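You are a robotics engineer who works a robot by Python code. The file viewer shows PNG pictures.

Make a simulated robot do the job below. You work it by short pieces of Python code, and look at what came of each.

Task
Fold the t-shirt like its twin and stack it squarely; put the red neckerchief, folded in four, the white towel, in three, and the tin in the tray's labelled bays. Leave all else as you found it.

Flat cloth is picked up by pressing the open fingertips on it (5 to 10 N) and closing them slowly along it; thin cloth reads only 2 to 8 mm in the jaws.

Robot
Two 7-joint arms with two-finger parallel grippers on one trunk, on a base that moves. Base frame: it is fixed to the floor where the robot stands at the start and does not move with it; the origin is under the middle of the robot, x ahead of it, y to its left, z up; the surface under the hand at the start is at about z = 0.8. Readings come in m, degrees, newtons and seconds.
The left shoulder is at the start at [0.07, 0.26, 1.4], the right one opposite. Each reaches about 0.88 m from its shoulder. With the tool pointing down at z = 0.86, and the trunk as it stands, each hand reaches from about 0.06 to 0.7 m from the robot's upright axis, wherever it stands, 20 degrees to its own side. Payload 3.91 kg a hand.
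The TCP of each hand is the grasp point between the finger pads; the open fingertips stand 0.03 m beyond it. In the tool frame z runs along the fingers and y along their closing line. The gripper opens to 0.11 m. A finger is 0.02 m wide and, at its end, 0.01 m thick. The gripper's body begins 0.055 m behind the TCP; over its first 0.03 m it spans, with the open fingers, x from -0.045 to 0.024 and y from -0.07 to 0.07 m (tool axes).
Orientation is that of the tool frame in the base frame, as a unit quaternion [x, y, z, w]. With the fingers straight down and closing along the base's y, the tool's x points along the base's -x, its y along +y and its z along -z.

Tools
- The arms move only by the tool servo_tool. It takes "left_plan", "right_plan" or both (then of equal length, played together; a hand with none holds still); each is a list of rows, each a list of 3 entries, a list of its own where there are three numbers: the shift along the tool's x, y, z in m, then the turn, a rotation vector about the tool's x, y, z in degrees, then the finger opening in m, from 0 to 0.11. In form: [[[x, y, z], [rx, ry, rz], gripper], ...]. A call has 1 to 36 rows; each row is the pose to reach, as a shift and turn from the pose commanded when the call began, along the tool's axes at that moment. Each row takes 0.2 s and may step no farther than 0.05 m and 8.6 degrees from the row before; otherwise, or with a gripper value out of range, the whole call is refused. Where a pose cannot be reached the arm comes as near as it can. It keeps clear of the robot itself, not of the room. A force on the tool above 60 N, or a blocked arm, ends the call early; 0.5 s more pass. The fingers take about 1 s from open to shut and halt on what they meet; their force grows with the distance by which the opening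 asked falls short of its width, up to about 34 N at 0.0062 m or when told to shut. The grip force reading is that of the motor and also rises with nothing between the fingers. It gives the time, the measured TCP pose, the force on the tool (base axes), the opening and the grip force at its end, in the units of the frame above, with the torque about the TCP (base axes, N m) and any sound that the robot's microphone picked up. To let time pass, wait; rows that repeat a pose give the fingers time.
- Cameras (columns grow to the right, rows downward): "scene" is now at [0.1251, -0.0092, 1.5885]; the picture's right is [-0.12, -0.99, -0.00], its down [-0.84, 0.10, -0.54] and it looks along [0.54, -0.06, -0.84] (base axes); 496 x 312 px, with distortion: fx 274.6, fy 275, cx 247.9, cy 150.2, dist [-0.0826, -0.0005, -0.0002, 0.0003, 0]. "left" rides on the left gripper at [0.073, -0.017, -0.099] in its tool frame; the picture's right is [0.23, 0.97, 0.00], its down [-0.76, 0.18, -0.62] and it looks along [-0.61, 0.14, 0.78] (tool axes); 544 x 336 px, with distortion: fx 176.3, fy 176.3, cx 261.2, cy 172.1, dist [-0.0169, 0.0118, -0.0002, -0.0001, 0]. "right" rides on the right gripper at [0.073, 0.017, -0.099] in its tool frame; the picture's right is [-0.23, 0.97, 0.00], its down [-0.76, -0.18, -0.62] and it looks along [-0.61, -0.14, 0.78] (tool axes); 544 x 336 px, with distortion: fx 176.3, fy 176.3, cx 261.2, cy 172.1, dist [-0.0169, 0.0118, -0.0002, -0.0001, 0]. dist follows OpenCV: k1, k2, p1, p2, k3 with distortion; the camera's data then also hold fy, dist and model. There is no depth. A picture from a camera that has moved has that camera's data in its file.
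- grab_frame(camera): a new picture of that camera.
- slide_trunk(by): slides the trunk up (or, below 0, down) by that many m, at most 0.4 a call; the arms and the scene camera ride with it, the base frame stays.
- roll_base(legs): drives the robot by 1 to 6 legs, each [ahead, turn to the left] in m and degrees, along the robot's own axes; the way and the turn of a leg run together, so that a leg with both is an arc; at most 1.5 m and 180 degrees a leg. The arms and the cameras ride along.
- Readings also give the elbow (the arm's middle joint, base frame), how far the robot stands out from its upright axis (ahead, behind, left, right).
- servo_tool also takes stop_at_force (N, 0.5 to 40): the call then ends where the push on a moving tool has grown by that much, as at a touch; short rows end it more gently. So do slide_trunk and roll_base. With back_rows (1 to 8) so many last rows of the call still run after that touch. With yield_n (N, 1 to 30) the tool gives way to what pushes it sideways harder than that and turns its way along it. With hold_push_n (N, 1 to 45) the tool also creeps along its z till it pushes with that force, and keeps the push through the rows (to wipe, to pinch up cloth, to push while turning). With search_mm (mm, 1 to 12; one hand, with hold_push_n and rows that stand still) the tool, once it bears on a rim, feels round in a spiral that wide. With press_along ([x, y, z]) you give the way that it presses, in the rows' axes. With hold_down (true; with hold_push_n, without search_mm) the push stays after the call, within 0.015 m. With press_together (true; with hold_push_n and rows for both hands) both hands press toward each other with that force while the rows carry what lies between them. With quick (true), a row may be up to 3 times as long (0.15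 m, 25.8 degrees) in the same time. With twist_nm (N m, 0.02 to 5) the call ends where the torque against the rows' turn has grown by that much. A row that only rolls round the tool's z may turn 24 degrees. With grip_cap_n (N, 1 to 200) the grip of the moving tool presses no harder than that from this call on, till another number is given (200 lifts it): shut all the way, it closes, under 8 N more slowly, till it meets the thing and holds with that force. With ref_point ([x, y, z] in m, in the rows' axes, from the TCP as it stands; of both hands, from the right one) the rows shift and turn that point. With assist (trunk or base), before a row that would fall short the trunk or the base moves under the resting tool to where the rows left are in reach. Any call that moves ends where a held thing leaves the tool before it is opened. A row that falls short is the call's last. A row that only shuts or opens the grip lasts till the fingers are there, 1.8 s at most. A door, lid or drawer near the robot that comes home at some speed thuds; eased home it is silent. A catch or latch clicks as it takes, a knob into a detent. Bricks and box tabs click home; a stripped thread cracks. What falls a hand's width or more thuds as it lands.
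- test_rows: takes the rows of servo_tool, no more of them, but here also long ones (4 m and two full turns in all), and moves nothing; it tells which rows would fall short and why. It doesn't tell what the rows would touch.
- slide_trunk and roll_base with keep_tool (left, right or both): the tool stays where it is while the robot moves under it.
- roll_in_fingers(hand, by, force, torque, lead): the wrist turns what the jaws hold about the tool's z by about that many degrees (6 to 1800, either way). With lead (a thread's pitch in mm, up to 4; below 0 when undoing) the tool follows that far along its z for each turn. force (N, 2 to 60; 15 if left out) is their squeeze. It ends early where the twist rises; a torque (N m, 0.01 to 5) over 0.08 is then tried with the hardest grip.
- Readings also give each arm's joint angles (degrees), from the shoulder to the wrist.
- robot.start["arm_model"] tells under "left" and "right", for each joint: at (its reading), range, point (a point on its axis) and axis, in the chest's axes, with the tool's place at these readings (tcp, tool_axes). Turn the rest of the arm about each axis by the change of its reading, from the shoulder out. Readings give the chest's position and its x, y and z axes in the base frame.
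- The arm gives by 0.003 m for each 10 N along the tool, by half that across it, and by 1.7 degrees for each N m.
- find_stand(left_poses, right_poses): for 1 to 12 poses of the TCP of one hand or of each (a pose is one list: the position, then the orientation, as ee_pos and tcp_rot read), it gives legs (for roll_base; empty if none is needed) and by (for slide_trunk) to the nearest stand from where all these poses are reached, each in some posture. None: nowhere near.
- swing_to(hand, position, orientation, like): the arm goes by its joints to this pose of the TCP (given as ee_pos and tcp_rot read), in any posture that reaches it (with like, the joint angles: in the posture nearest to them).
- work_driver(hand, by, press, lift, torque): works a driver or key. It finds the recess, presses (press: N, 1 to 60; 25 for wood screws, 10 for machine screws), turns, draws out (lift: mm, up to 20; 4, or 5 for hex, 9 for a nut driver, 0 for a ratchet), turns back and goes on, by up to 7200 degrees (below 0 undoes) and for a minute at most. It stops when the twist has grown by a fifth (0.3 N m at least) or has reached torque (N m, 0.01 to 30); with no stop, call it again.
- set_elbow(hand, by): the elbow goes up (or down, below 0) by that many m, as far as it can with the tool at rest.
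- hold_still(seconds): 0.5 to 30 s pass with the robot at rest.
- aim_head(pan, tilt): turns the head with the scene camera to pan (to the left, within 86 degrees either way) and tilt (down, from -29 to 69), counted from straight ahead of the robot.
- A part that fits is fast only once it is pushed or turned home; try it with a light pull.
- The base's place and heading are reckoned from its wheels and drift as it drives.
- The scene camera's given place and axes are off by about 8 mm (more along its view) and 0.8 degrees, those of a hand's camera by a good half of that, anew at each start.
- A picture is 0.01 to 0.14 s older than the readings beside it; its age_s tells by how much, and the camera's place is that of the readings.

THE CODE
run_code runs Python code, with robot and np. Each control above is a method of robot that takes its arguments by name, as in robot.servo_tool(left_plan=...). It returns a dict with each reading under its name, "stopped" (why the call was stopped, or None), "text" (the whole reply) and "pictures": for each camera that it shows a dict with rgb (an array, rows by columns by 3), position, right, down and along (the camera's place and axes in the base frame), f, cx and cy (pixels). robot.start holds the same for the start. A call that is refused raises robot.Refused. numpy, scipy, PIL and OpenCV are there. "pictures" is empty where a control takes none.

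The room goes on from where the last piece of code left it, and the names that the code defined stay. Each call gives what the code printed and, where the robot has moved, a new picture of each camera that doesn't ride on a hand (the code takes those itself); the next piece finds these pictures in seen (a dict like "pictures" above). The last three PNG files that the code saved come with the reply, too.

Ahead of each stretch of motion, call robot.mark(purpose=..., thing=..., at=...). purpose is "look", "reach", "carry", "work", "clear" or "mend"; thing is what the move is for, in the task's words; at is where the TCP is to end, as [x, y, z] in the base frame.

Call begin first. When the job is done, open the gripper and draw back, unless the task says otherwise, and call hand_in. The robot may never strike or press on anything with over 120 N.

Request:
begin()

```text
The code runs in /workdir/runs/start0.
time: 0.0
left_ee_pos: [0.478, 0.141, 0.945]
left_tcp_rot: [0.0, 1.0, 0.0, 0.0]
left_wrist_force: [0.0, 0.0, 0.0]
left_ft_torque: [0.0, 0.0, 0.0]
left_grip_width: 0.11
left_finger_force: 0.1
left_joint angles: [13.7, -8.7, -7.0, 97.7, -17.1, -113.4, 24.7]
left_elbow: [0.189, 0.199, 1.045]
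right_ee_pos: [0.5184, -0.3237, 1.0011]
right_tcp_rot: [0.0, 1.0, 0.0, -0.001]
right_wrist_force: [0.0, 0.0, 0.0]
right_ft_torque: [0.0, 0.0, 0.0]
right_grip_width: 0.11
right_finger_force: 0.0
right_joint angles: [82.3, 40.8, -105.3, 92.4, -70.0, -6.6, 141.2]
right_elbow: [0.372, -0.485, 1.351]
trunk travel left (down, up): [-0.91, 0.03]
robot x, y, heading: [-0.0036, -0.0045, 0.1]
stands out: [0.58, 0.28, 0.32, 0.56]
chest position: [0.0002, -0.0002, 1.4001]
chest axes: [[1.0, 0.0, -0.0002], [0.0, 1.0, 0.0001], [0.0002, -0.0001, 1.0]]
head pan, tilt: [-6.8, 57.3]
at 0 s; pictures: scene
```

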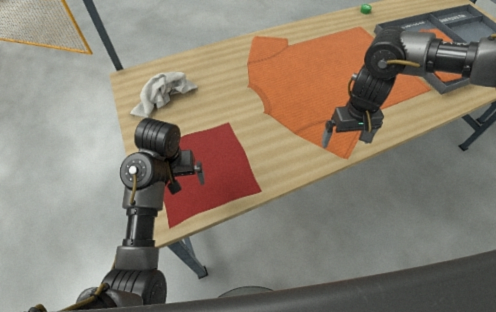

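```python
from PIL import Image
import cv2, json
print(robot.start.keys())
print(robot.start['text'])
print(robot.start['arm_model'])
def save(p,name,s=3):
    im=Image.fromarray(p['rgb']); im=im.resize((im.width*s,im.height*s),Image.LANCZOS); im.save(name)
P={}
for c in ['scene','left','right']:
    r=robot.grab_frame(camera=c)
    p=r['pictures'][c]; P[c]=p
    print({k:v for k,v in p.items() if k!='rgb'})
    save(p,c+'.png')
```

```text
dict_keys(['stopped', 'text', 'time', 'left_ee_pos', 'left_tcp_rot', 'left_wrist_force', 'left_ft_torque', 'left_grip_width', 'left_finger_force', 'left_joint angles', 'left_elbow', 'right_ee_pos', 'right_tcp_rot', 'right_wrist_force', 'right_ft_torque', 'right_grip_width', 'right_finger_force', 'right_joint angles', 'right_elbow', 'trunk travel left (down, up)', 'robot x, y, heading', 'stands out', 'chest position', 'chest axes', 'head pan, tilt', 'pictures', 'arm_model'])
time: 0.0
left_ee_pos: [0.478, 0.141, 0.945]
left_tcp_rot: [0.0, 1.0, 0.0, 0.0]
left_wrist_force: [0.0, 0.0, 0.0]
left_ft_torque: [0.0, 0.0, 0.0]
left_grip_width: 0.11
left_finger_force: 0.1
left_joint angles: [13.7, -8.7, -7.0, 97.7, -17.1, -113.4, 24.7]
left_elbow: [0.189, 0.199, 1.045]
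right_ee_pos: [0.5184, -0.3237, 1.0011]
right_tcp_rot: [0.0, 1.0, 0.0, -0.001]
right_wrist_force: [0.0, 0.0, 0.0]
right_ft_torque: [0.0, 0.0, 0.0]
right_grip_width: 0.11
right_finger_force: 0.0
right_joint angles: [82.3, 40.8, -105.3, 92.4, -70.0, -6.6, 141.2]
right_elbow: [0.372, -0.485, 1.351]
trunk travel left (down, up): [-0.91, 0.03]
robot x, y, heading: [-0.0036, -0.0045, 0.1]
stands out: [0.58, 0.28, 0.32, 0.56]
chest position: [0.0002, -0.0002, 1.4001]
chest axes: [[1.0, 0.0, -0.0002], [0.0, 1.0, 0.0001], [0.0002, -0.0001, 1.0]]
head pan, tilt: [-6.8, 57.3]
{'left': {'at': [13.75, -8.7, -7.03, 97.66, -17.06, -113.42, 24.71], 'range': [[-66.0, 170.0], [-23.0, 147.0], [-147.0, 147.0], [2.0, 144.0], [-84.0, 84.0], [-115.0, 115.0], [-172.0, 172.0]], 'point': [[0.0698, 0.188, 0.0001], [0.0698, 0.2604, 0.0], [0.0965, 0.2432, -0.1089], [0.1885, 0.1993, -0.3554], [0.4131, 0.171, -0.2957], [0.4778, 0.1413, -0.265], [0.4777, 0.1413, -0.32]], 'axis': [[0.0, -1.0, 0.0001], [0.9713, 0.0, 0.2378], [-0.235, 0.1514, 0.9601], [-0.1546, -0.981, 0.1168], [-0.3608, 0.1661, 0.9177], [-0.4176, -0.9086, 0.0003], [0.0004, 0.0001, 1.0]], 'slides': [False, False, False, False, False, False, False], 'tcp': [0.4777, 0.1413, -0.455], 'tool_axes': [[-1.0, -0.0004, 0.0004], [-0.0004, 1.0, -0.0001], [-0.0004, -0.0001, -1.0]]}, 'right': {'at': [82.33, 40.84, -105.34, 92.36, -69.95, -6.56, 141.16], 'range': [[-66.0, 170.0], [-23.0, 147.0], [-147.0, 147.0], [2.0, 144.0], [-84.0, 84.0], [-115.0, 115.0], [-172.0, 172.0]], 'point': [[0.0698, -0.1876, 0.0001], [0.0698, -0.2599, 0.0001], [0.1549, -0.3342, -0.0113], [0.3718, -0.4848, -0.0488], [0.5253, -0.3287, -0.1317], [0.5183, -0.3232, -0.2087], [0.5183, -0.3233, -0.2637]], 'axis': [[0.0, -1.0, 0.0001], [-0.1333, -0.0001, -0.9911], [0.7498, -0.654, -0.1008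], [0.3, 0.2003, 0.9327], [0.7734, -0.6234, -0.1149], [0.6275, 0.7787, -0.0015], [-0.0015, -0.0008, -1.0]], 'slides': [False, False, False, False, False, False, False], 'tcp': [0.5181, -0.3234, -0.3987], 'tool_axes': [[-1.0, 0.0004, 0.0015], [0.0004, 1.0, -0.0008], [-0.0015, -0.0008, -1.0]]}}
{'position': array([ 0.1251, -0.0092,  1.5885]), 'right': array([-1.187e-01, -9.929e-01, -1.000e-04]), 'down': array([-0.8352,  0.0999, -0.5408]), 'along': array([ 0.537 , -0.0641, -0.8412]), 'f': 274.6, 'cx': 247.9, 'cy': 150.2, 'fy': 275.0, 'dist': array([-0.0826, -0.0005, -0.0002,  0.0003,  0.    ]), 'model': 'radial', 'age_s': 0.038}
{'position': array([0.4048, 0.1242, 1.0437]), 'right': array([-0.2272,  0.9739,  0.0016]), 'down': array([0.762 , 0.1767, 0.623 ]), 'along': array([ 0.6064,  0.1427, -0.7822]), 'f': 176.3, 'cx': 261.2, 'cy': 172.1, 'fy': 176.3, 'dist': array([-0.0169,  0.0118, -0.0002, -0.0001,  0.    ]), 'model': 'radial', 'age_s': 0.035}
{'position': array([ 0.4471, -0.3062,  1.1004]), 'right': array([2.282e-01, 9.736e-01, 5.000e-04]), 'down': array([ 0.7623, -0.1789,  0.622 ]), 'along': array([ 0.6056, -0.1415, -0.7831]), 'f': 176.3, 'cx': 261.2, 'cy': 172.1, 'fy': 176.3, 'dist': array([-0.0169,  0.0118, -0.0002, -0.0001,  0.    ]), 'model': 'radial', 'age_s': 0.023}
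at 0 s; pictures: scene.png, left.png, right.png
```

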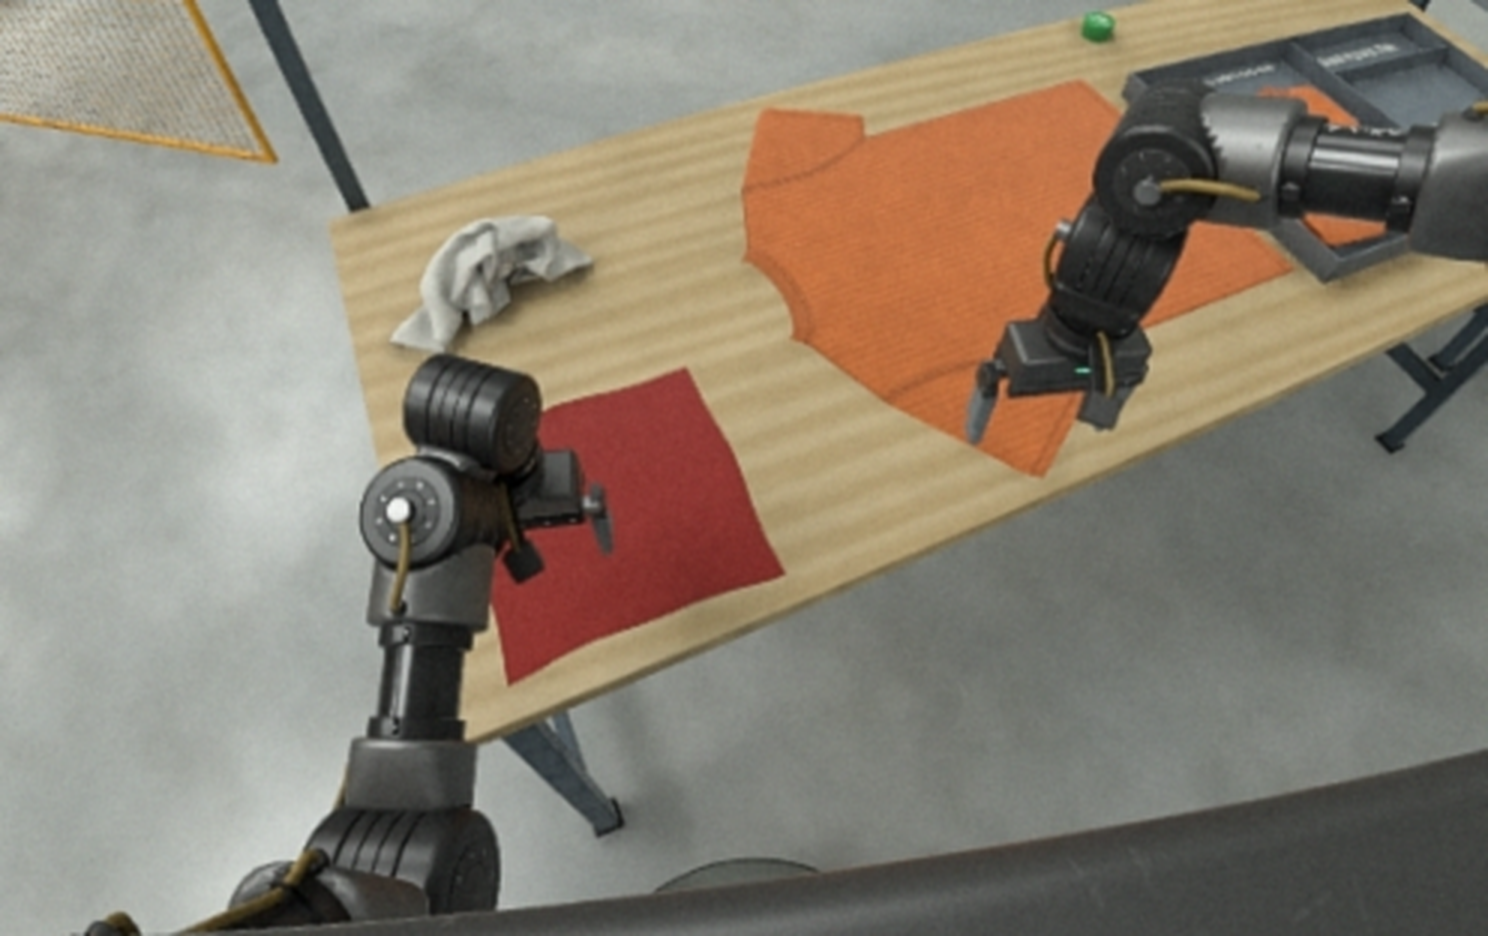

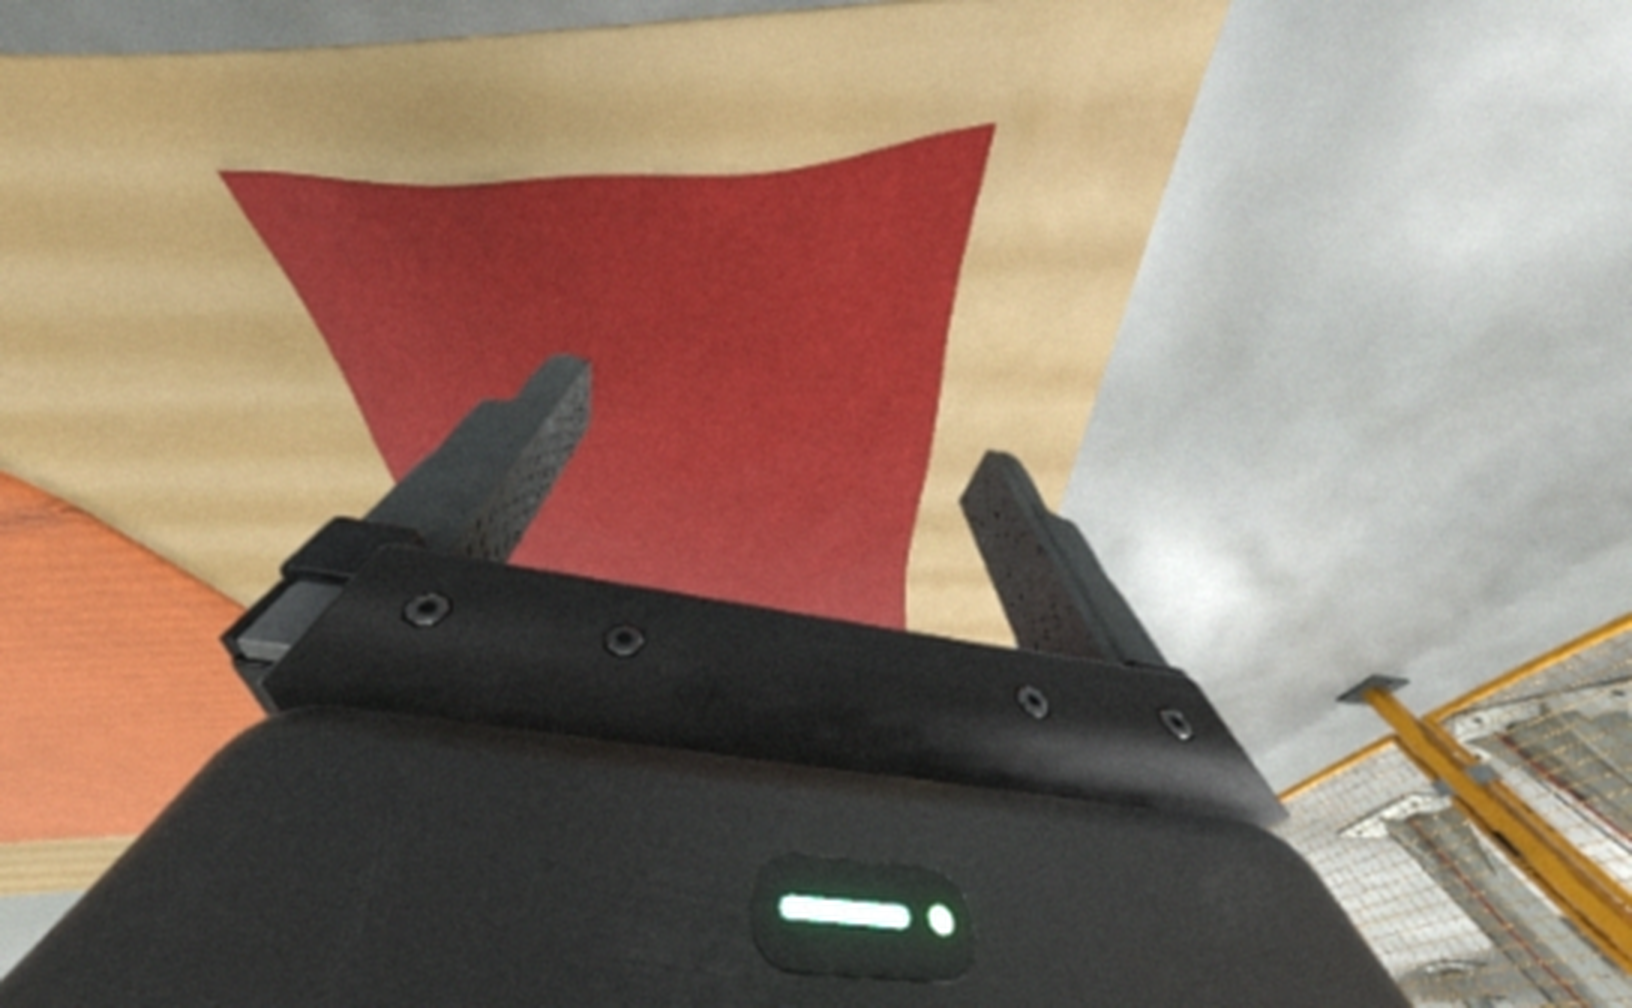

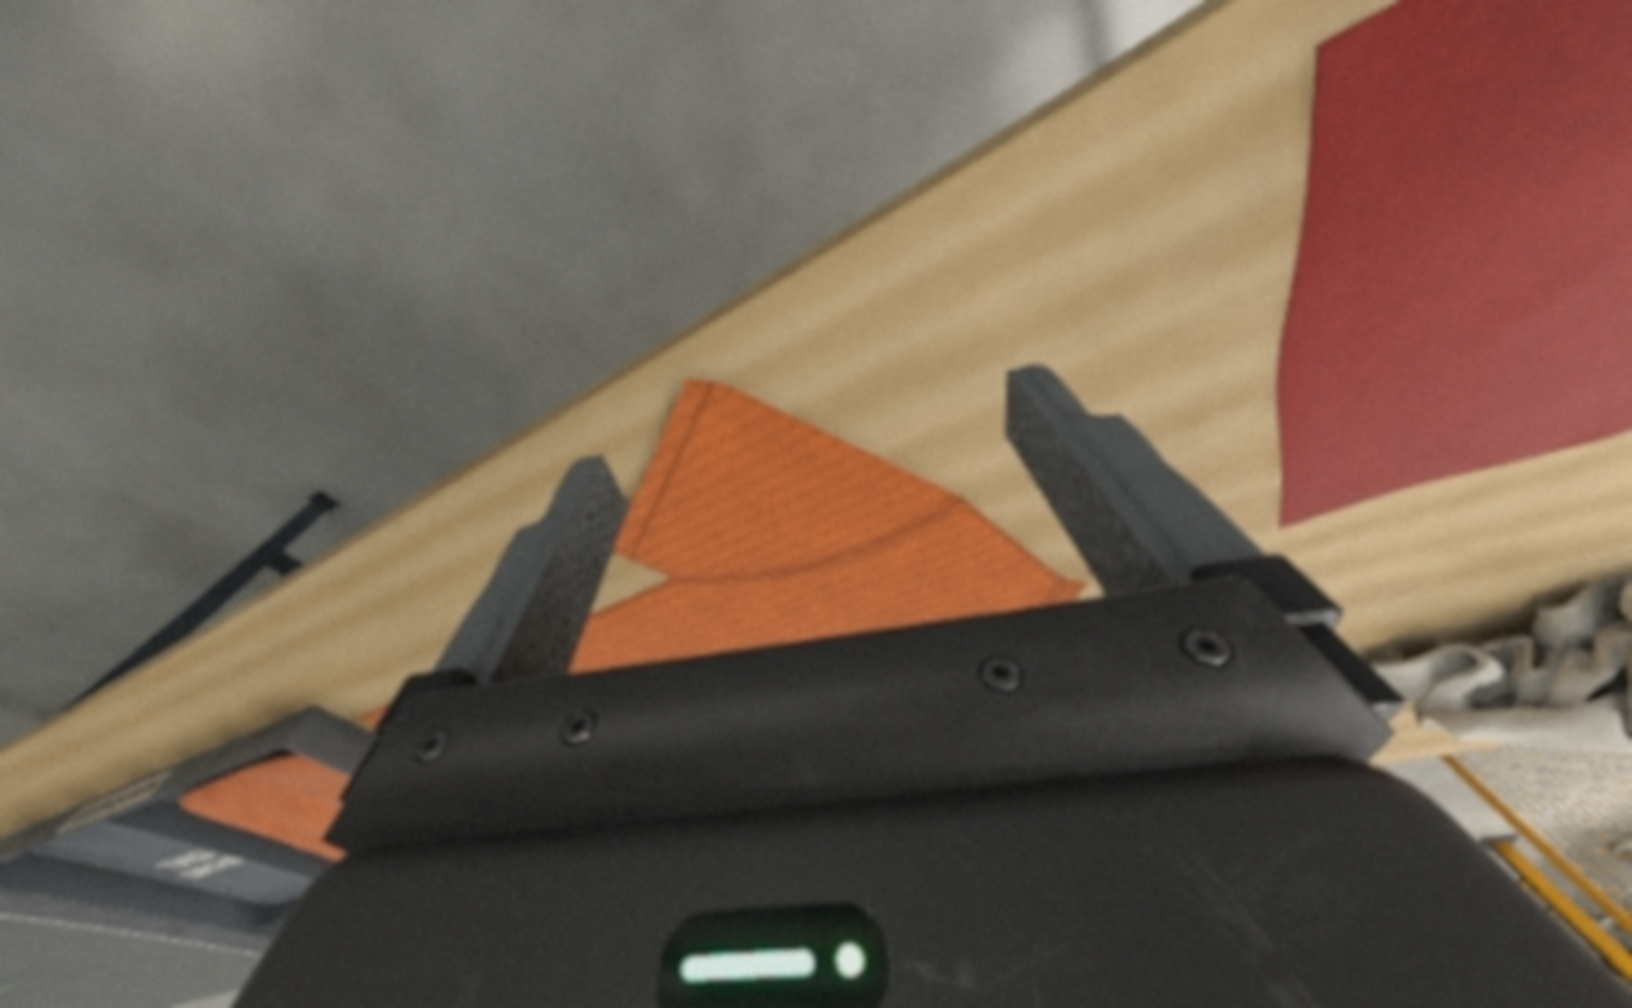

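```python
from scipy.spatial.transform import Rotation as Rot
def Kd(p):
    return np.array([[p['f'],0,p['cx']],[0,p.get('fy',p['f']),p['cy']],[0,0,1.]]), np.array(p.get('dist',np.zeros(5)),float)
def Rc(p):
    R=np.array([p['right'],p['down'],p['along']],float)
    u,s,vt=np.linalg.svd(R); return u@vt
def proj(p,X):
    X=np.atleast_2d(np.array(X,float)); K,d=Kd(p)
    c=(X-p['position'])@Rc(p).T
    z=np.maximum(c[:,2],1e-3)
    x=c[:,0]/z;y=c[:,1]/z;r2=x*x+y*y
    k=1+d[0]*r2+d[1]*r2**2+d[4]*r2**3
    xd=x*k+2*d[2]*x*y+d[3]*(r2+2*x*x); yd=y*k+d[2]*(r2+2*y*y)+2*d[3]*x*y
    uv=np.c_[K[0,0]*xd+K[0,2],K[1,1]*yd+K[1,2]]
    lim=2.2 if d[0]<-0.05 else 5
    uv[(c[:,2]<0.01)|(r2>lim)]=-1000
    return uv
def ray(p,uv):
    K,d=Kd(p); uv=np.atleast_2d(np.array(uv,float))
    n=cv2.undistortPointsIter(uv.reshape(-1,1,2),K,d,None,None,(3,50,1e-9)).reshape(-1,2)
    v=np.c_[n,np.ones(len(n))]@Rc(p)
    return v/np.linalg.norm(v,axis=1)[:,None]
def hit(p,uv,z=0.8,s=1):
    uv=(np.atleast_2d(np.array(uv,float))+0.5)/s-0.5
    v=ray(p,uv); t=(z-p['position'][2])/v[:,2]
    return p['position']+v*t[:,None]
def ortho(p,xr,yr,z=0.8,res=0.001,name=None,grid=0.1,pts=None):
    # up = +x, left = +y
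    xs=np.arange(xr[1],xr[0],-res); ys=np.arange(yr[1],yr[0],-res)
    Y,X=np.meshgrid(ys,xs)
    uv=proj(p,np.c_[X.ravel(),Y.ravel(),np.full(X.size,z)]).astype(np.float32)
    im=cv2.remap(p['rgb'],uv[:,0].reshape(X.shape),uv[:,1].reshape(X.shape),cv2.INTER_CUBIC)
    if name:
        o=im.copy()
        if grid:
            g=o.copy()
            for x in np.arange(np.ceil(xr[0]/grid)*grid,xr[1],grid):
                r=int(round((xr[1]-x)/res)); cv2.line(g,(0,r),(o.shape[1],r),(0,255,255),1); cv2.putText(o,'%.2f'%x,(2,r-2),0,0.45,(0,0,255),1);cv2.putText(g,'%.2f'%x,(2,r-2),0,0.45,(0,0,255),1)
            for y in np.arange(np.ceil(yr[0]/grid)*grid,yr[1],grid):
                c=int(round((yr[1]-y)/res)); cv2.line(g,(c,0),(c,o.shape[0]),(0,255,255),1); cv2.putText(o,'%.2f'%y,(c+2,12),0,0.45,(0,0,255),1);cv2.putText(g,'%.2f'%y,(c+2,12),0,0.45,(0,0,255),1)
            o=cv2.addWeighted(o,0.7,g,0.3,0)
        if pts is not None:
            for q in pts: cv2.circle(o,(int((yr[1]-q[1])/res),int((xr[1]-q[0])/res)),4,(0,255,0),1)
        Image.fromarray(o).save(name)
    return im
ortho(P['scene'],(0.1,1.4),(-1.5,0.5),res=0.00125,name='o0.png')
robot.mark(purpose='look',thing='tray',at=[0.5184,-0.3237,1.0011])
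r=robot.aim_head(pan=-48,tilt=42)
print(r['text'])
P['s1']=robot.grab_frame(camera='scene')['pictures']['scene']
save(P['s1'],'s1.png')
ortho(P['s1'],(0.1,1.4),(-1.5,0.5),res=0.00125,name='o1.png');
```

```text
time: 1.5
left_ee_pos: [0.478, 0.141, 0.945]
left_tcp_rot: [0.0, 1.0, 0.0, 0.0]
left_wrist_force: [0.0, 0.0, 0.0]
left_ft_torque: [0.0, 0.0, 0.0]
left_grip_width: 0.11
left_finger_force: 0.2
left_joint angles: [13.7, -8.7, -7.0, 97.7, -17.1, -113.4, 24.7]
left_elbow: [0.189, 0.199, 1.045]
right_ee_pos: [0.5184, -0.3237, 1.0011]
right_tcp_rot: [0.0, 1.0, 0.0, -0.001]
right_wrist_force: [0.0, 0.1, 0.1]
right_ft_torque: [-0.01, 0.0, 0.0]
right_grip_width: 0.11
right_finger_force: 0.1
right_joint angles: [82.3, 40.8, -105.3, 92.4, -70.0, -6.6, 141.2]
right_elbow: [0.372, -0.485, 1.351]
trunk travel left (down, up): [-0.91, 0.03]
robot x, y, heading: [-0.0036, -0.0045, 0.1]
stands out: [0.58, 0.28, 0.32, 0.56]
chest position: [0.0003, -0.0002, 1.4001]
chest axes: [[1.0, 0.0, -0.0002], [0.0, 1.0, 0.0001], [0.0002, -0.0001, 1.0]]
head pan, tilt: [-48.1, 42.1]
at 1 s; pictures: scene, o0.png, s1.png, o1.png
```

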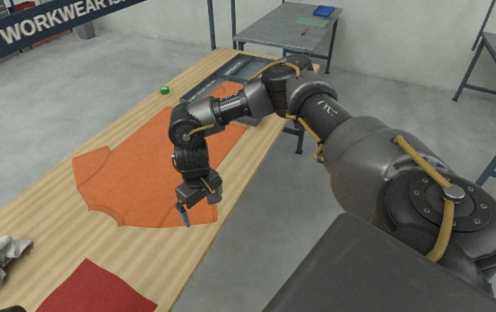

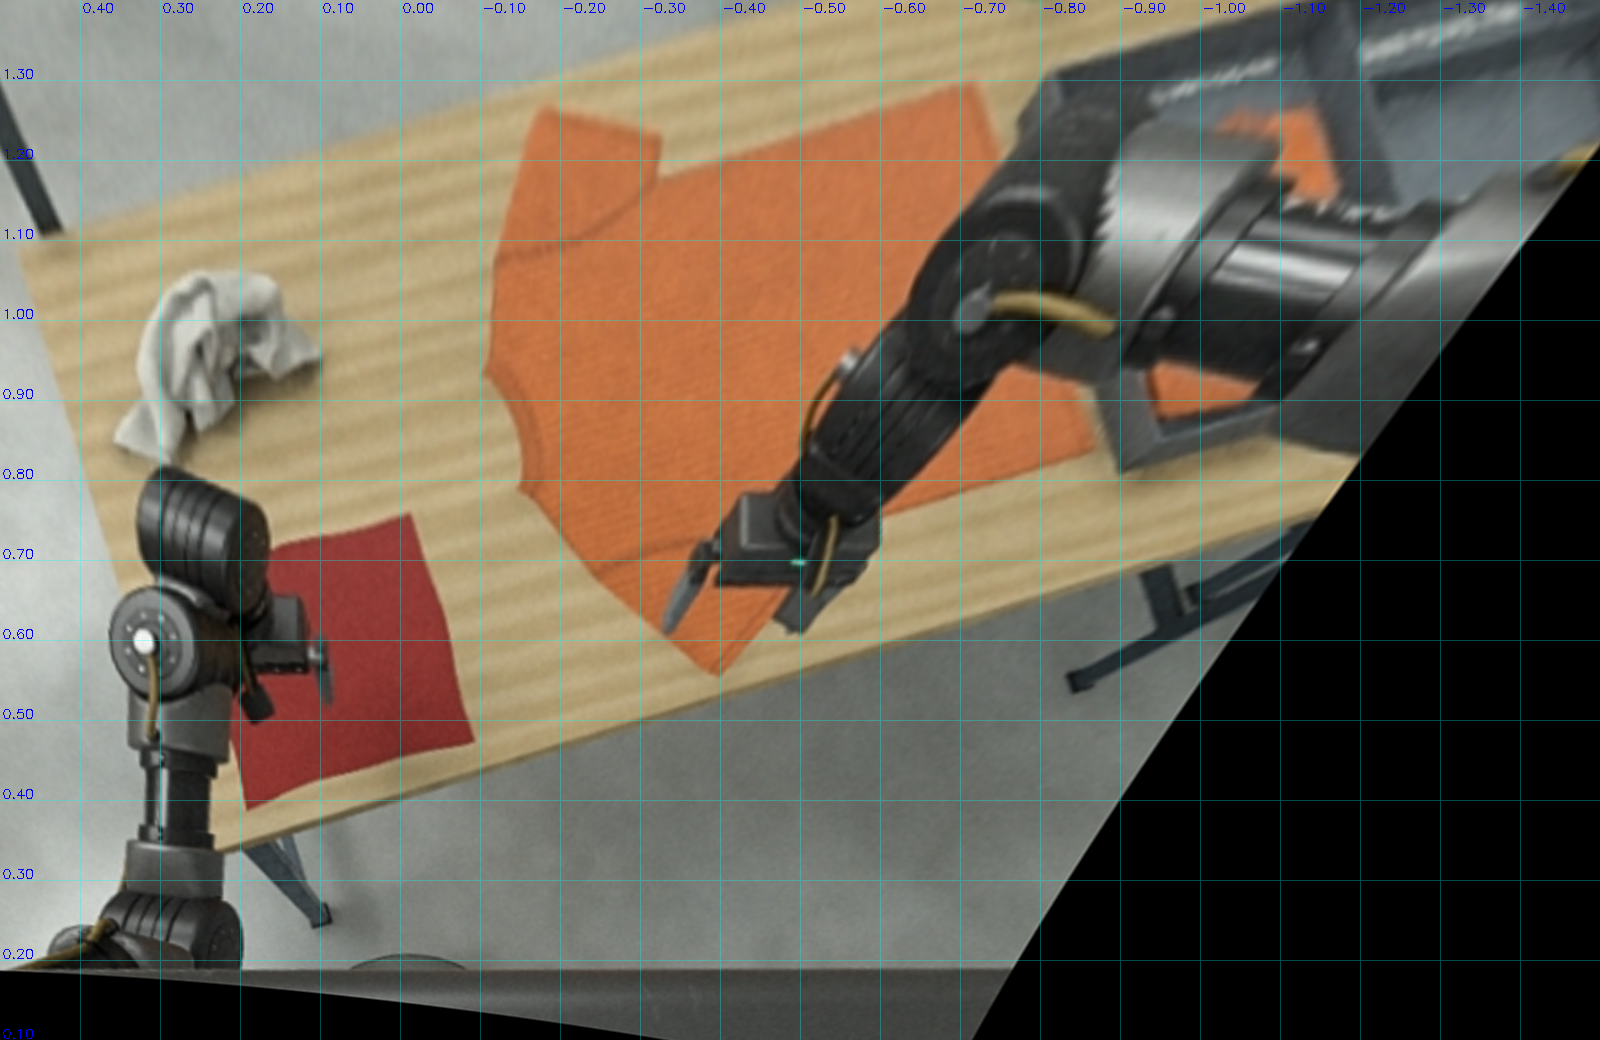

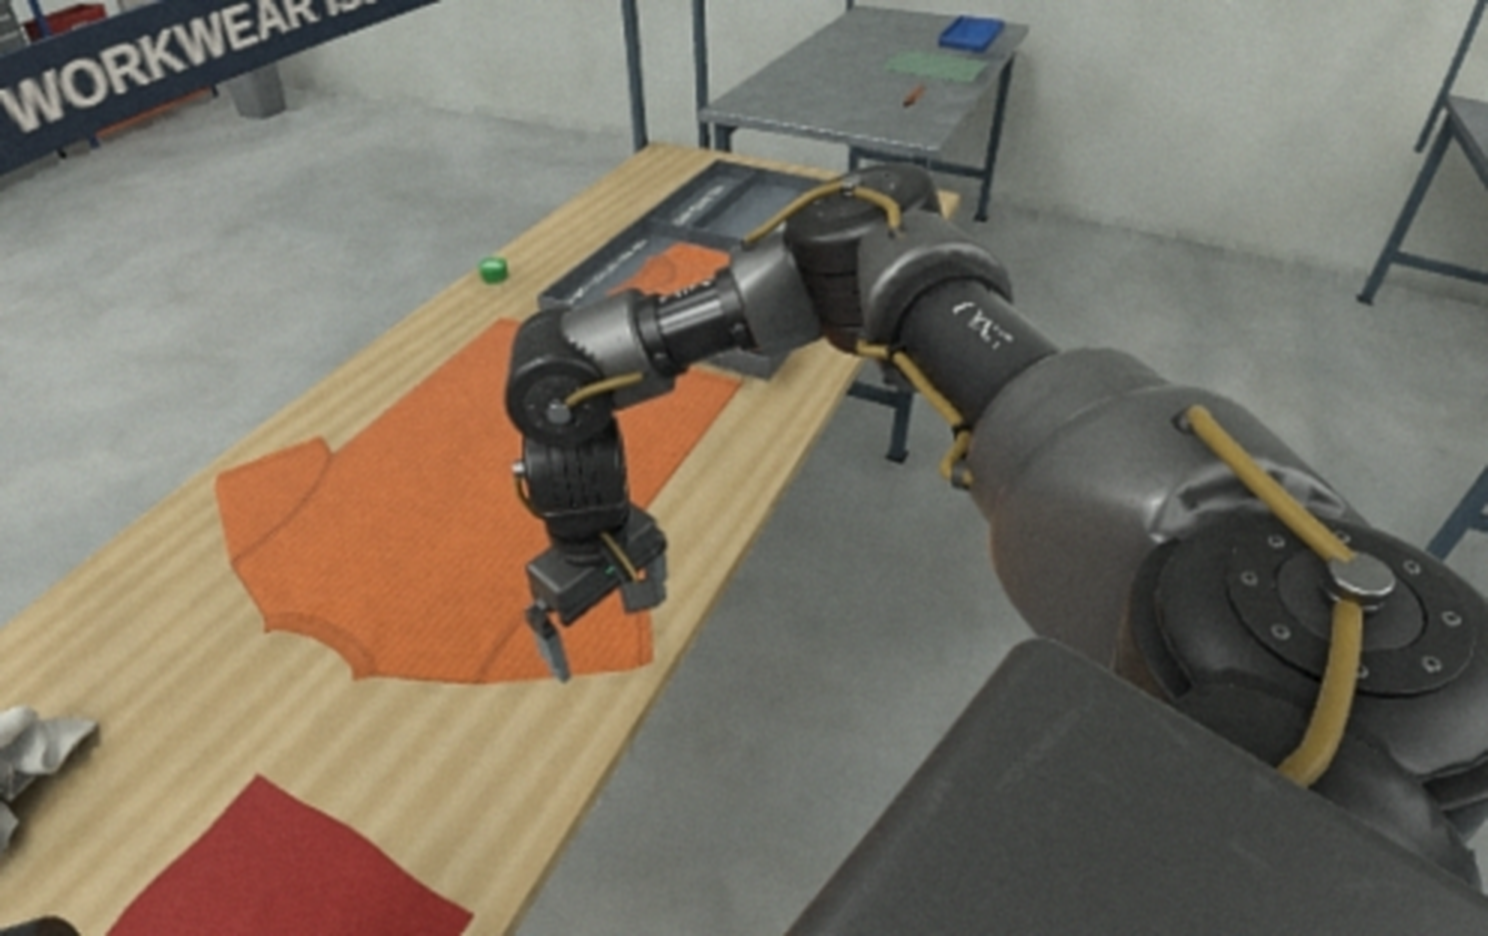

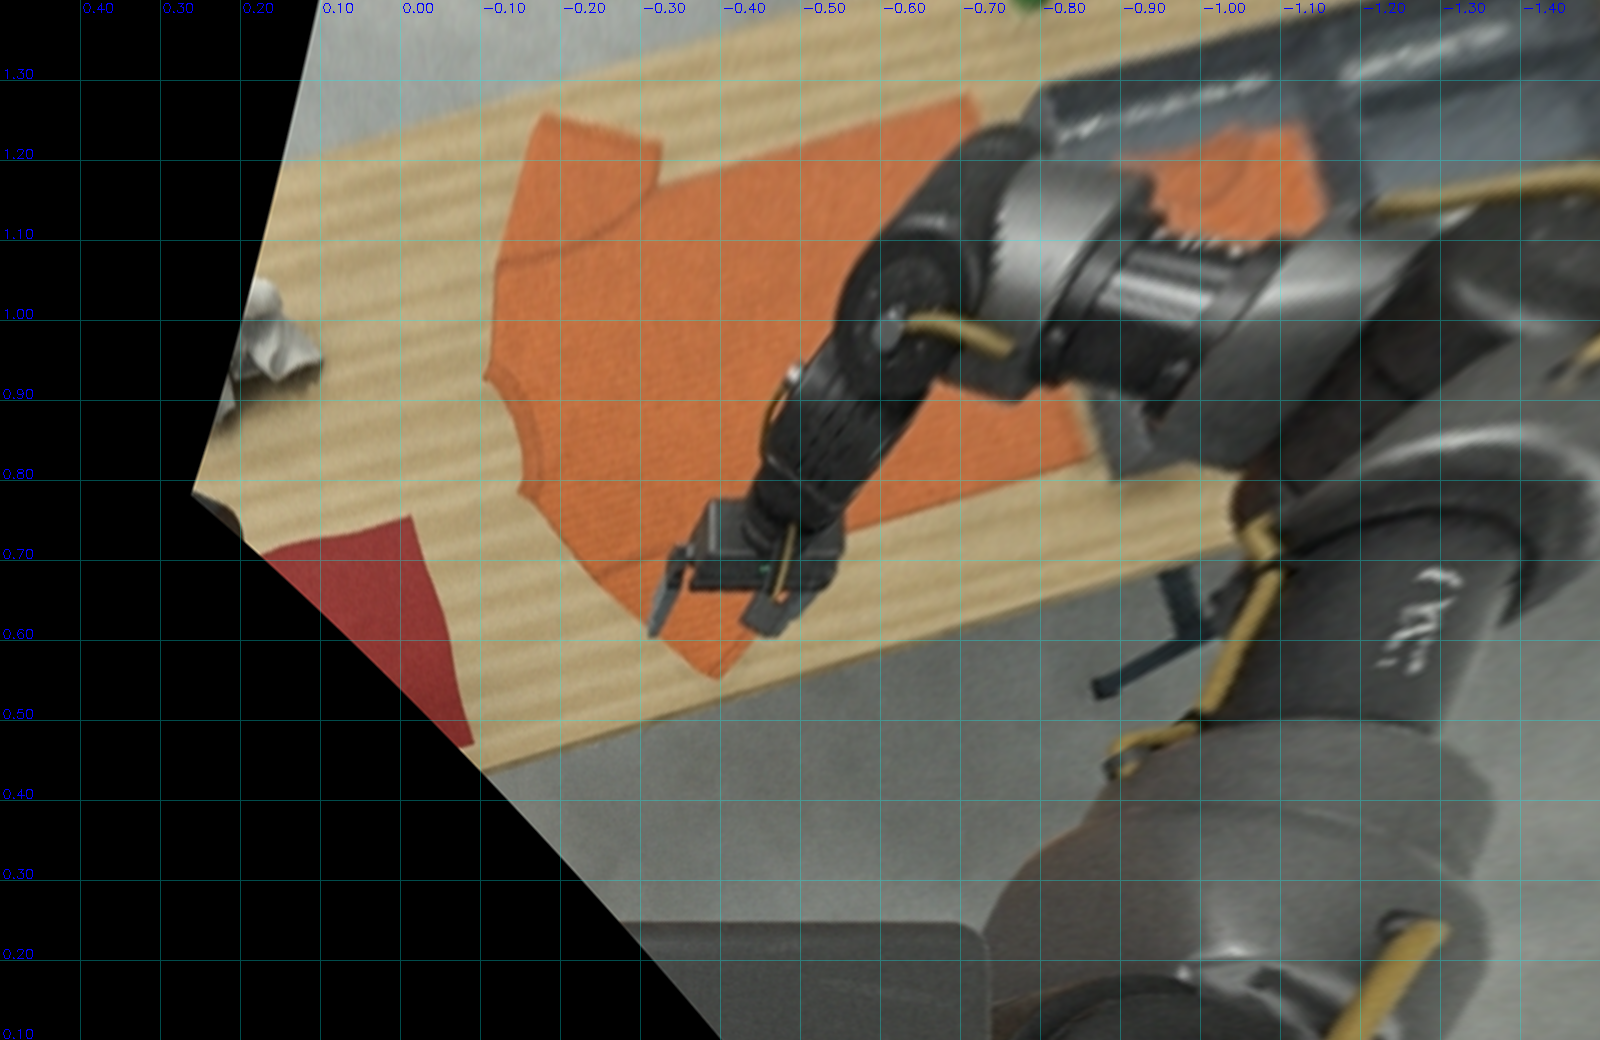

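```python
p=P['scene']
e=hit(p,[(480,741),(900,556),(1400,335)],s=3); print(e)
f=hit(p,[(332,220),(800,90),(1150,14)],s=3); print(f)
for a in (e,f):
    d=a[0]-a[-1]; print(np.degrees(np.arctan2(-d[0],d[1])))
TH=np.radians(17.0)
def T(uv,z=None):
    u,v=uv[0],uv[1]
    z=(uv[2] if len(uv)>2 else 0.8) if z is None else z
    return np.array([u*np.cos(TH)-v*np.sin(TH),u*np.sin(TH)+v*np.cos(TH),z])
def Ti(X):
    X=np.array(X,float)
    return np.stack([X[...,0]*np.cos(TH)+X[...,1]*np.sin(TH),-X[...,0]*np.sin(TH)+X[...,1]*np.cos(TH),X[...,2]],-1)
np.set_printoptions(precision=4,suppress=True,linewidth=160)
print(Ti(e),Ti(f))
p=P['s1']
for uv in [(0,170),(440,0),(0,55)]:
    v=Ti(ray(p,np.array(uv)/3)[0]); o=Ti(p['position']); t=(1.2-o[0])/v[0]; print('sign',o+t*v)
print('table far right corners',Ti(hit(p,[(648,143),(958,193),(493,275)],s=3)))
print('shirt',Ti(hit(P['scene'],[(765,108),(864,117),(864,138),(1083,80),(1293,268),(1041,477),(890,402),(795,338),(746,258),(743,190)],s=3)))
def Q(yaw,tilt=0,roll=0):
    # yaw (deg, table frame) of the hand; tilt: fingers lean outward along the hand's forward
    R=Rot.from_euler('z',np.degrees(TH)+yaw,degrees=True)*Rot.from_euler('y',-tilt,degrees=True)*Rot.from_euler('x',roll,degrees=True)*Rot.from_quat([0,1,0,0])
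    return R
for u in (1.0,1.05,1.13):
  for tilt in (0,25):
    try:
        r=robot.find_stand(left_poses=[list(T((u,-0.55,0.83)))+list(Q(0,tilt).as_quat())],right_poses=[list(T((u-0.1,-1.0,0.83)))+list(Q(0,tilt).as_quat())])
        print(u,tilt,r['text'])
    except Exception as ex: print(ex)
```

```text
[[ 0.3361566   0.21730425  0.8       ]
 [ 0.47897398 -0.21663242  0.8       ]
 [ 0.70824019 -0.96360012  0.8       ]]
[[ 1.09199495  0.47384317  0.8       ]
 [ 1.30898609 -0.24088264  0.8       ]
 [ 1.49799875 -0.93206024  0.8       ]]
17.48878439347966
16.107923635319416
[[ 0.385   0.1095  0.8   ]
 [ 0.3947 -0.3472  0.8   ]
 [ 0.3956 -1.1286  0.8   ]] [[ 1.1828  0.1339  0.8   ]
 [ 1.1814 -0.6131  0.8   ]
 [ 1.16   -1.3293  0.8   ]]
sign [ 1.2    -0.5024  1.2817]
sign [ 1.2    -1.2596  1.2743]
sign [ 1.2    -0.5581  1.3937]
table far right corners [[ 1.1871 -1.878   0.8   ]
 [ 0.3936 -1.9227  0.8   ]
 [ 1.1284 -1.1719  0.8   ]]
shirt [[ 1.1594 -0.5405  0.8   ]
 [ 1.0763 -0.6737  0.8   ]
 [ 1.0292 -0.6479  0.8   ]
 [ 1.0286 -1.068   0.8   ]
 [ 0.5498 -1.0751  0.8   ]
 [ 0.4147 -0.5419  0.8   ]
 [ 0.575  -0.436   0.8   ]
 [ 0.7097 -0.3757  0.8   ]
 [ 0.8633 -0.3766  0.8   ]
 [ 0.9921 -0.4288  0.8   ]]
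1.0 0 legs: [[0.0, -35.5], [0.6452, 0.0], [0.0, 35.5]]
by: -0.3
1.0 25 legs: [[0.0, -35.5], [0.6452, 0.0], [0.0, 35.5]]
by: -0.2
1.05 0 legs: [[0.0, -45.0], [0.8485, 0.0], [0.0, 45.0]]
by: -0.3
1.05 25 legs: [[0.0, -35.5], [0.6452, 0.0], [0.0, 35.5]]
by: -0.3
1.13 0 legs: [[0.0, -41.2], [0.7973, 0.0], [0.0, 56.2]]
by: -0.3
1.13 25 legs: [[0.0, -45.0], [0.8485, 0.0], [0.0, 45.0]]
by: -0.3
at 1 s; pictures: scene
```

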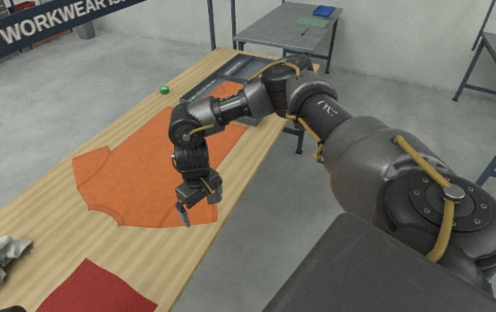

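```python
p=P['s1']
print('floor feet',Ti(hit(p,[(1365,298),(1435,555),(897,458),(982,218)],z=0,s=3)))
print('other table top',Ti(hit(p,[(1450,97),(1487,160)],z=0.8,s=3)))
print('left foot',Ti(hit(P['scene'],[(607,830)],z=0,s=3)))
for z in (0.15,0.25,0.35): print('base front',hit(P['scene'],[(750,858),(660,890),(818,872)],z=z,s=3))
print('chest',hit(P['scene'],[(750,882)],z=1.46,s=3))
```

```text
floor feet [[-1.0033 -3.5692  0.    ]
 [-1.0444 -2.1276  0.    ]
 [ 0.426  -1.8776  0.    ]
 [ 0.5412 -3.52    0.    ]]
other table top [[-0.9517 -3.5504  0.8   ]
 [-0.9342 -2.9304  0.8   ]]
left foot [[0.4119 0.0956 0.    ]]
base front [[ 0.2748 -0.0354  0.15  ]
 [ 0.244   0.1114  0.15  ]
 [ 0.2408 -0.1403  0.15  ]]
base front [[ 0.2644 -0.0336  0.25  ]
 [ 0.2357  0.1031  0.25  ]
 [ 0.2327 -0.1312  0.25  ]]
base front [[ 0.254  -0.0318  0.35  ]
 [ 0.2274  0.0947  0.35  ]
 [ 0.2247 -0.122   0.35  ]]
chest [[ 0.1353 -0.0112  1.46  ]]
at 1 s; pictures: none, as the robot has not moved
```

```python
def orthoT(p,ur,vr,z=0.8,res=0.001,name=None,grid=0.1,pts=None,al=0.25):
    us=np.arange(ur[1],ur[0],-res); vs=np.arange(vr[1],vr[0],-res)
    V,U=np.meshgrid(vs,us)
    X=W(np.c_[U.ravel(),V.ravel(),np.full(U.size,z)])
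    uv=proj(p,X).astype(np.float32)
    im=cv2.remap(p['rgb'],uv[:,0].reshape(U.shape),uv[:,1].reshape(U.shape),cv2.INTER_CUBIC)
    o=im.copy()
    if grid:
        g=o.copy()
        ug=np.arange(np.ceil(ur[0]/grid)*grid,ur[1],grid); vg=np.arange(np.ceil(vr[0]/grid)*grid,vr[1],grid)
        for x in ug:
            r=int(round((ur[1]-x)/res)); cv2.line(g,(0,r),(o.shape[1],r),(0,255,255),1)
        for y in vg:
            c=int(round((vr[1]-y)/res)); cv2.line(g,(c,0),(c,o.shape[0]),(0,255,255),1)
        o=cv2.addWeighted(o,1-al,g,al,0)
        for x in ug: cv2.putText(o,'%.2f'%x,(2,int(round((ur[1]-x)/res))-2),0,0.45,(0,0,255),1)
        for y in vg: cv2.putText(o,'%.2f'%y,(int(round((vr[1]-y)/res))+2,12),0,0.45,(0,0,255),1)
    if pts is not None:
        for q in pts: cv2.circle(o,(int((vr[1]-q[1])/res),int((ur[1]-q[0])/res)),4,(0,255,0),1)
    if name: Image.fromarray(o).save(name)
    return im
OFF=np.zeros(3)
def W(U):
    U=np.array(U,float)
    return np.stack([U[...,0]*np.cos(TH)-U[...,1]*np.sin(TH),U[...,0]*np.sin(TH)+U[...,1]*np.cos(TH),U[...,2]],-1)+OFF
def Wi(X): return Ti(np.array(X,float)-OFF)
def snap(c='scene',n=1):
    ps=[robot.grab_frame(camera=c)['pictures'][c] for i in range(n)]
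    p=dict(ps[-1]); p['rgb']=np.mean([q['rgb'].astype(float) for q in ps],0).round().astype(np.uint8)
    return p
robot.mark(purpose='reach',thing='t-shirt',at=list(W([0.55,-1.1,1.0])))
r=robot.roll_base(legs=[[0,-68.7],[0.80,0]])
print(r['text'])
robot.mark(purpose='look',thing='twin t-shirt in the tray',at=list(r['right_ee_pos']))
r=robot.aim_head(pan=45,tilt=45)
P['s2']=snap(n=4); save(P['s2'],'s2.png')
orthoT(P['s2'],(0.3,1.3),(-2.0,-0.8),res=0.001,name='o2.png');
```

```text
time: 9.0
left_ee_pos: [0.6163, -1.1333, 0.9453]
left_tcp_rot: [0.554, 0.832, 0.0, 0.0]
left_wrist_force: [0.0, 0.0, 0.0]
left_ft_torque: [0.01, 0.01, 0.0]
left_grip_width: 0.11
left_finger_force: 0.0
left_joint angles: [13.8, -8.7, -7.0, 97.6, -17.0, -113.4, 24.6]
left_elbow: [0.558, -0.845, 1.045]
right_ee_pos: [0.2028, -1.3501, 1.0017]
right_tcp_rot: [0.554, 0.832, 0.001, -0.001]
right_wrist_force: [0.1, 0.1, 0.1]
right_ft_torque: [-0.01, 0.02, 0.0]
right_grip_width: 0.11
right_finger_force: 0.0
right_joint angles: [82.3, 40.9, -105.3, 92.3, -70.0, -6.6, 141.1]
right_elbow: [-0.002, -1.278, 1.351]
trunk travel left (down, up): [-0.91, 0.03]
robot x, y, heading: [0.2994, -0.7477, -67.1]
stands out: [0.58, 0.28, 0.32, 0.56]
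chest position: [0.3011, -0.7468, 1.4001]
chest axes: [[0.3862, -0.9224, 0.0007], [0.9224, 0.3862, 0.0001], [-0.0004, 0.0006, 1.0]]
head pan, tilt: [-48.1, 42.1]
at 11 s; pictures: scene, s2.png, o2.png
```

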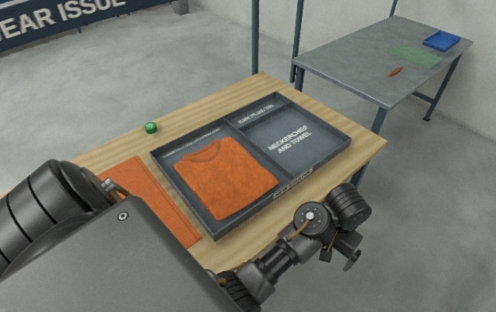

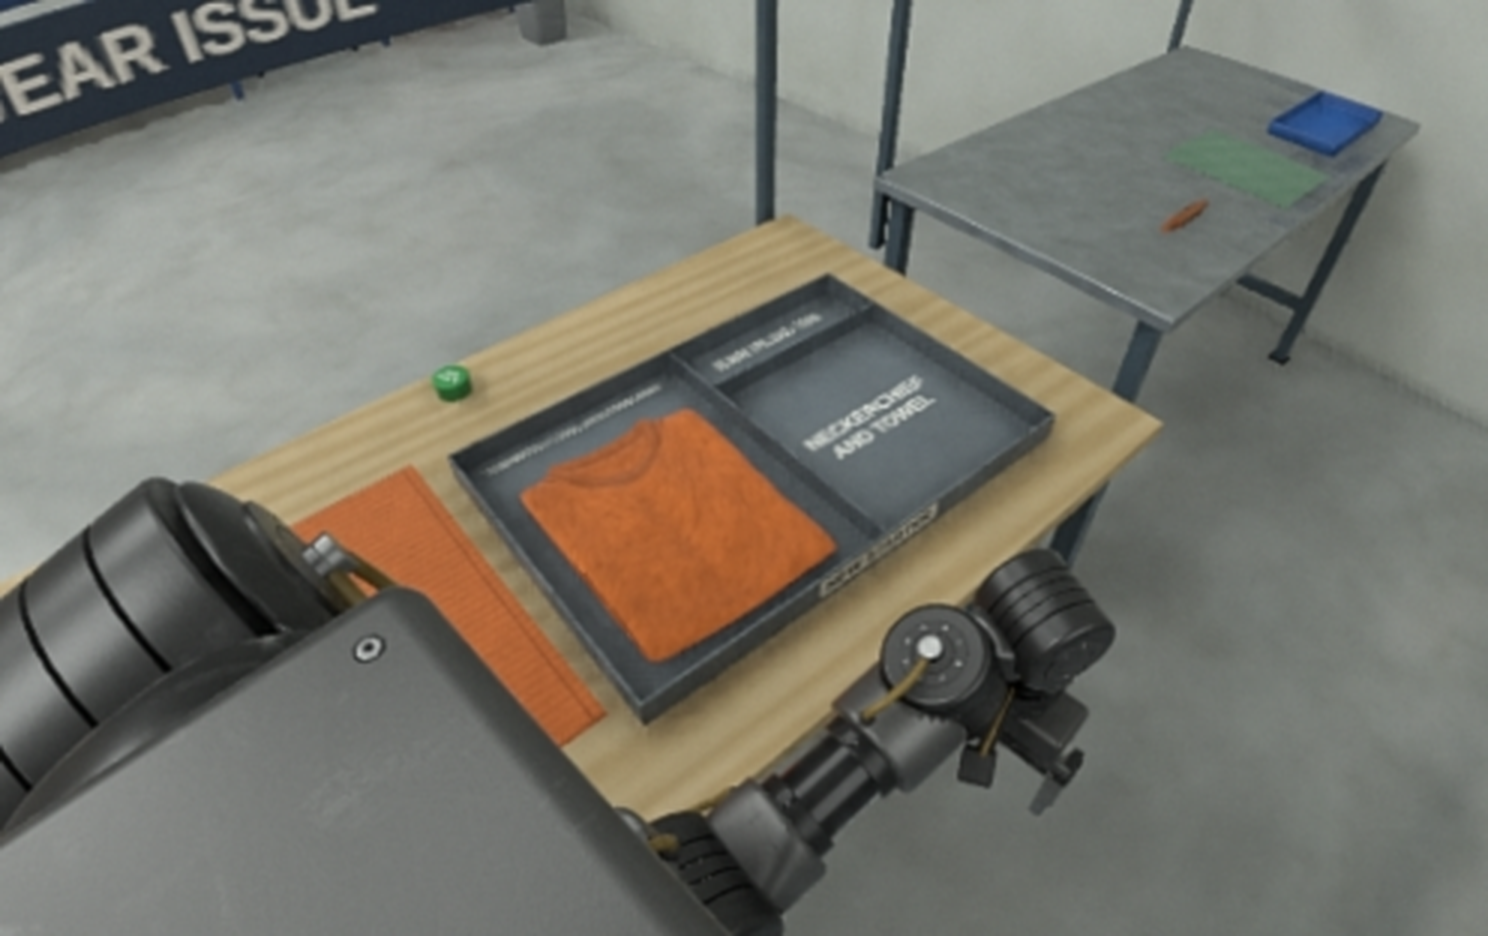

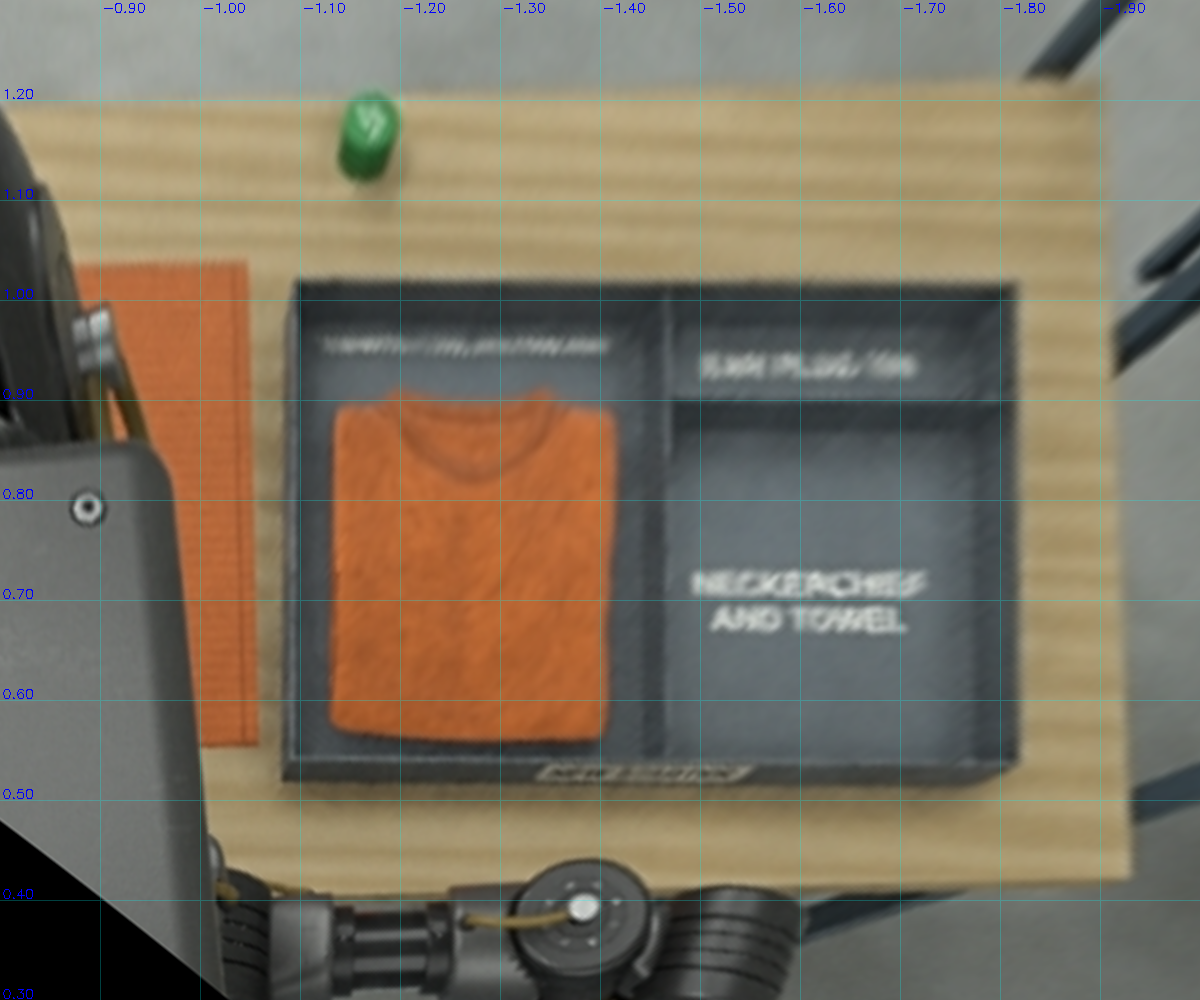

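```python
def crop(p,box,name,s=8):
    im=Image.fromarray(p['rgb']).crop(box); im=im.resize((im.width*s,im.height*s),Image.LANCZOS); im.save(name)
P['s2']=snap(n=12)
crop(P['s2'],(135,80,365,250),'c.png',7)
P['l2']=snap('left',4); save(P['l2'],'l.png')
P['r2']=snap('right',4); save(P['r2'],'r.png')
```

```text
at 11 s; pictures: c.png, l.png, r.png
```

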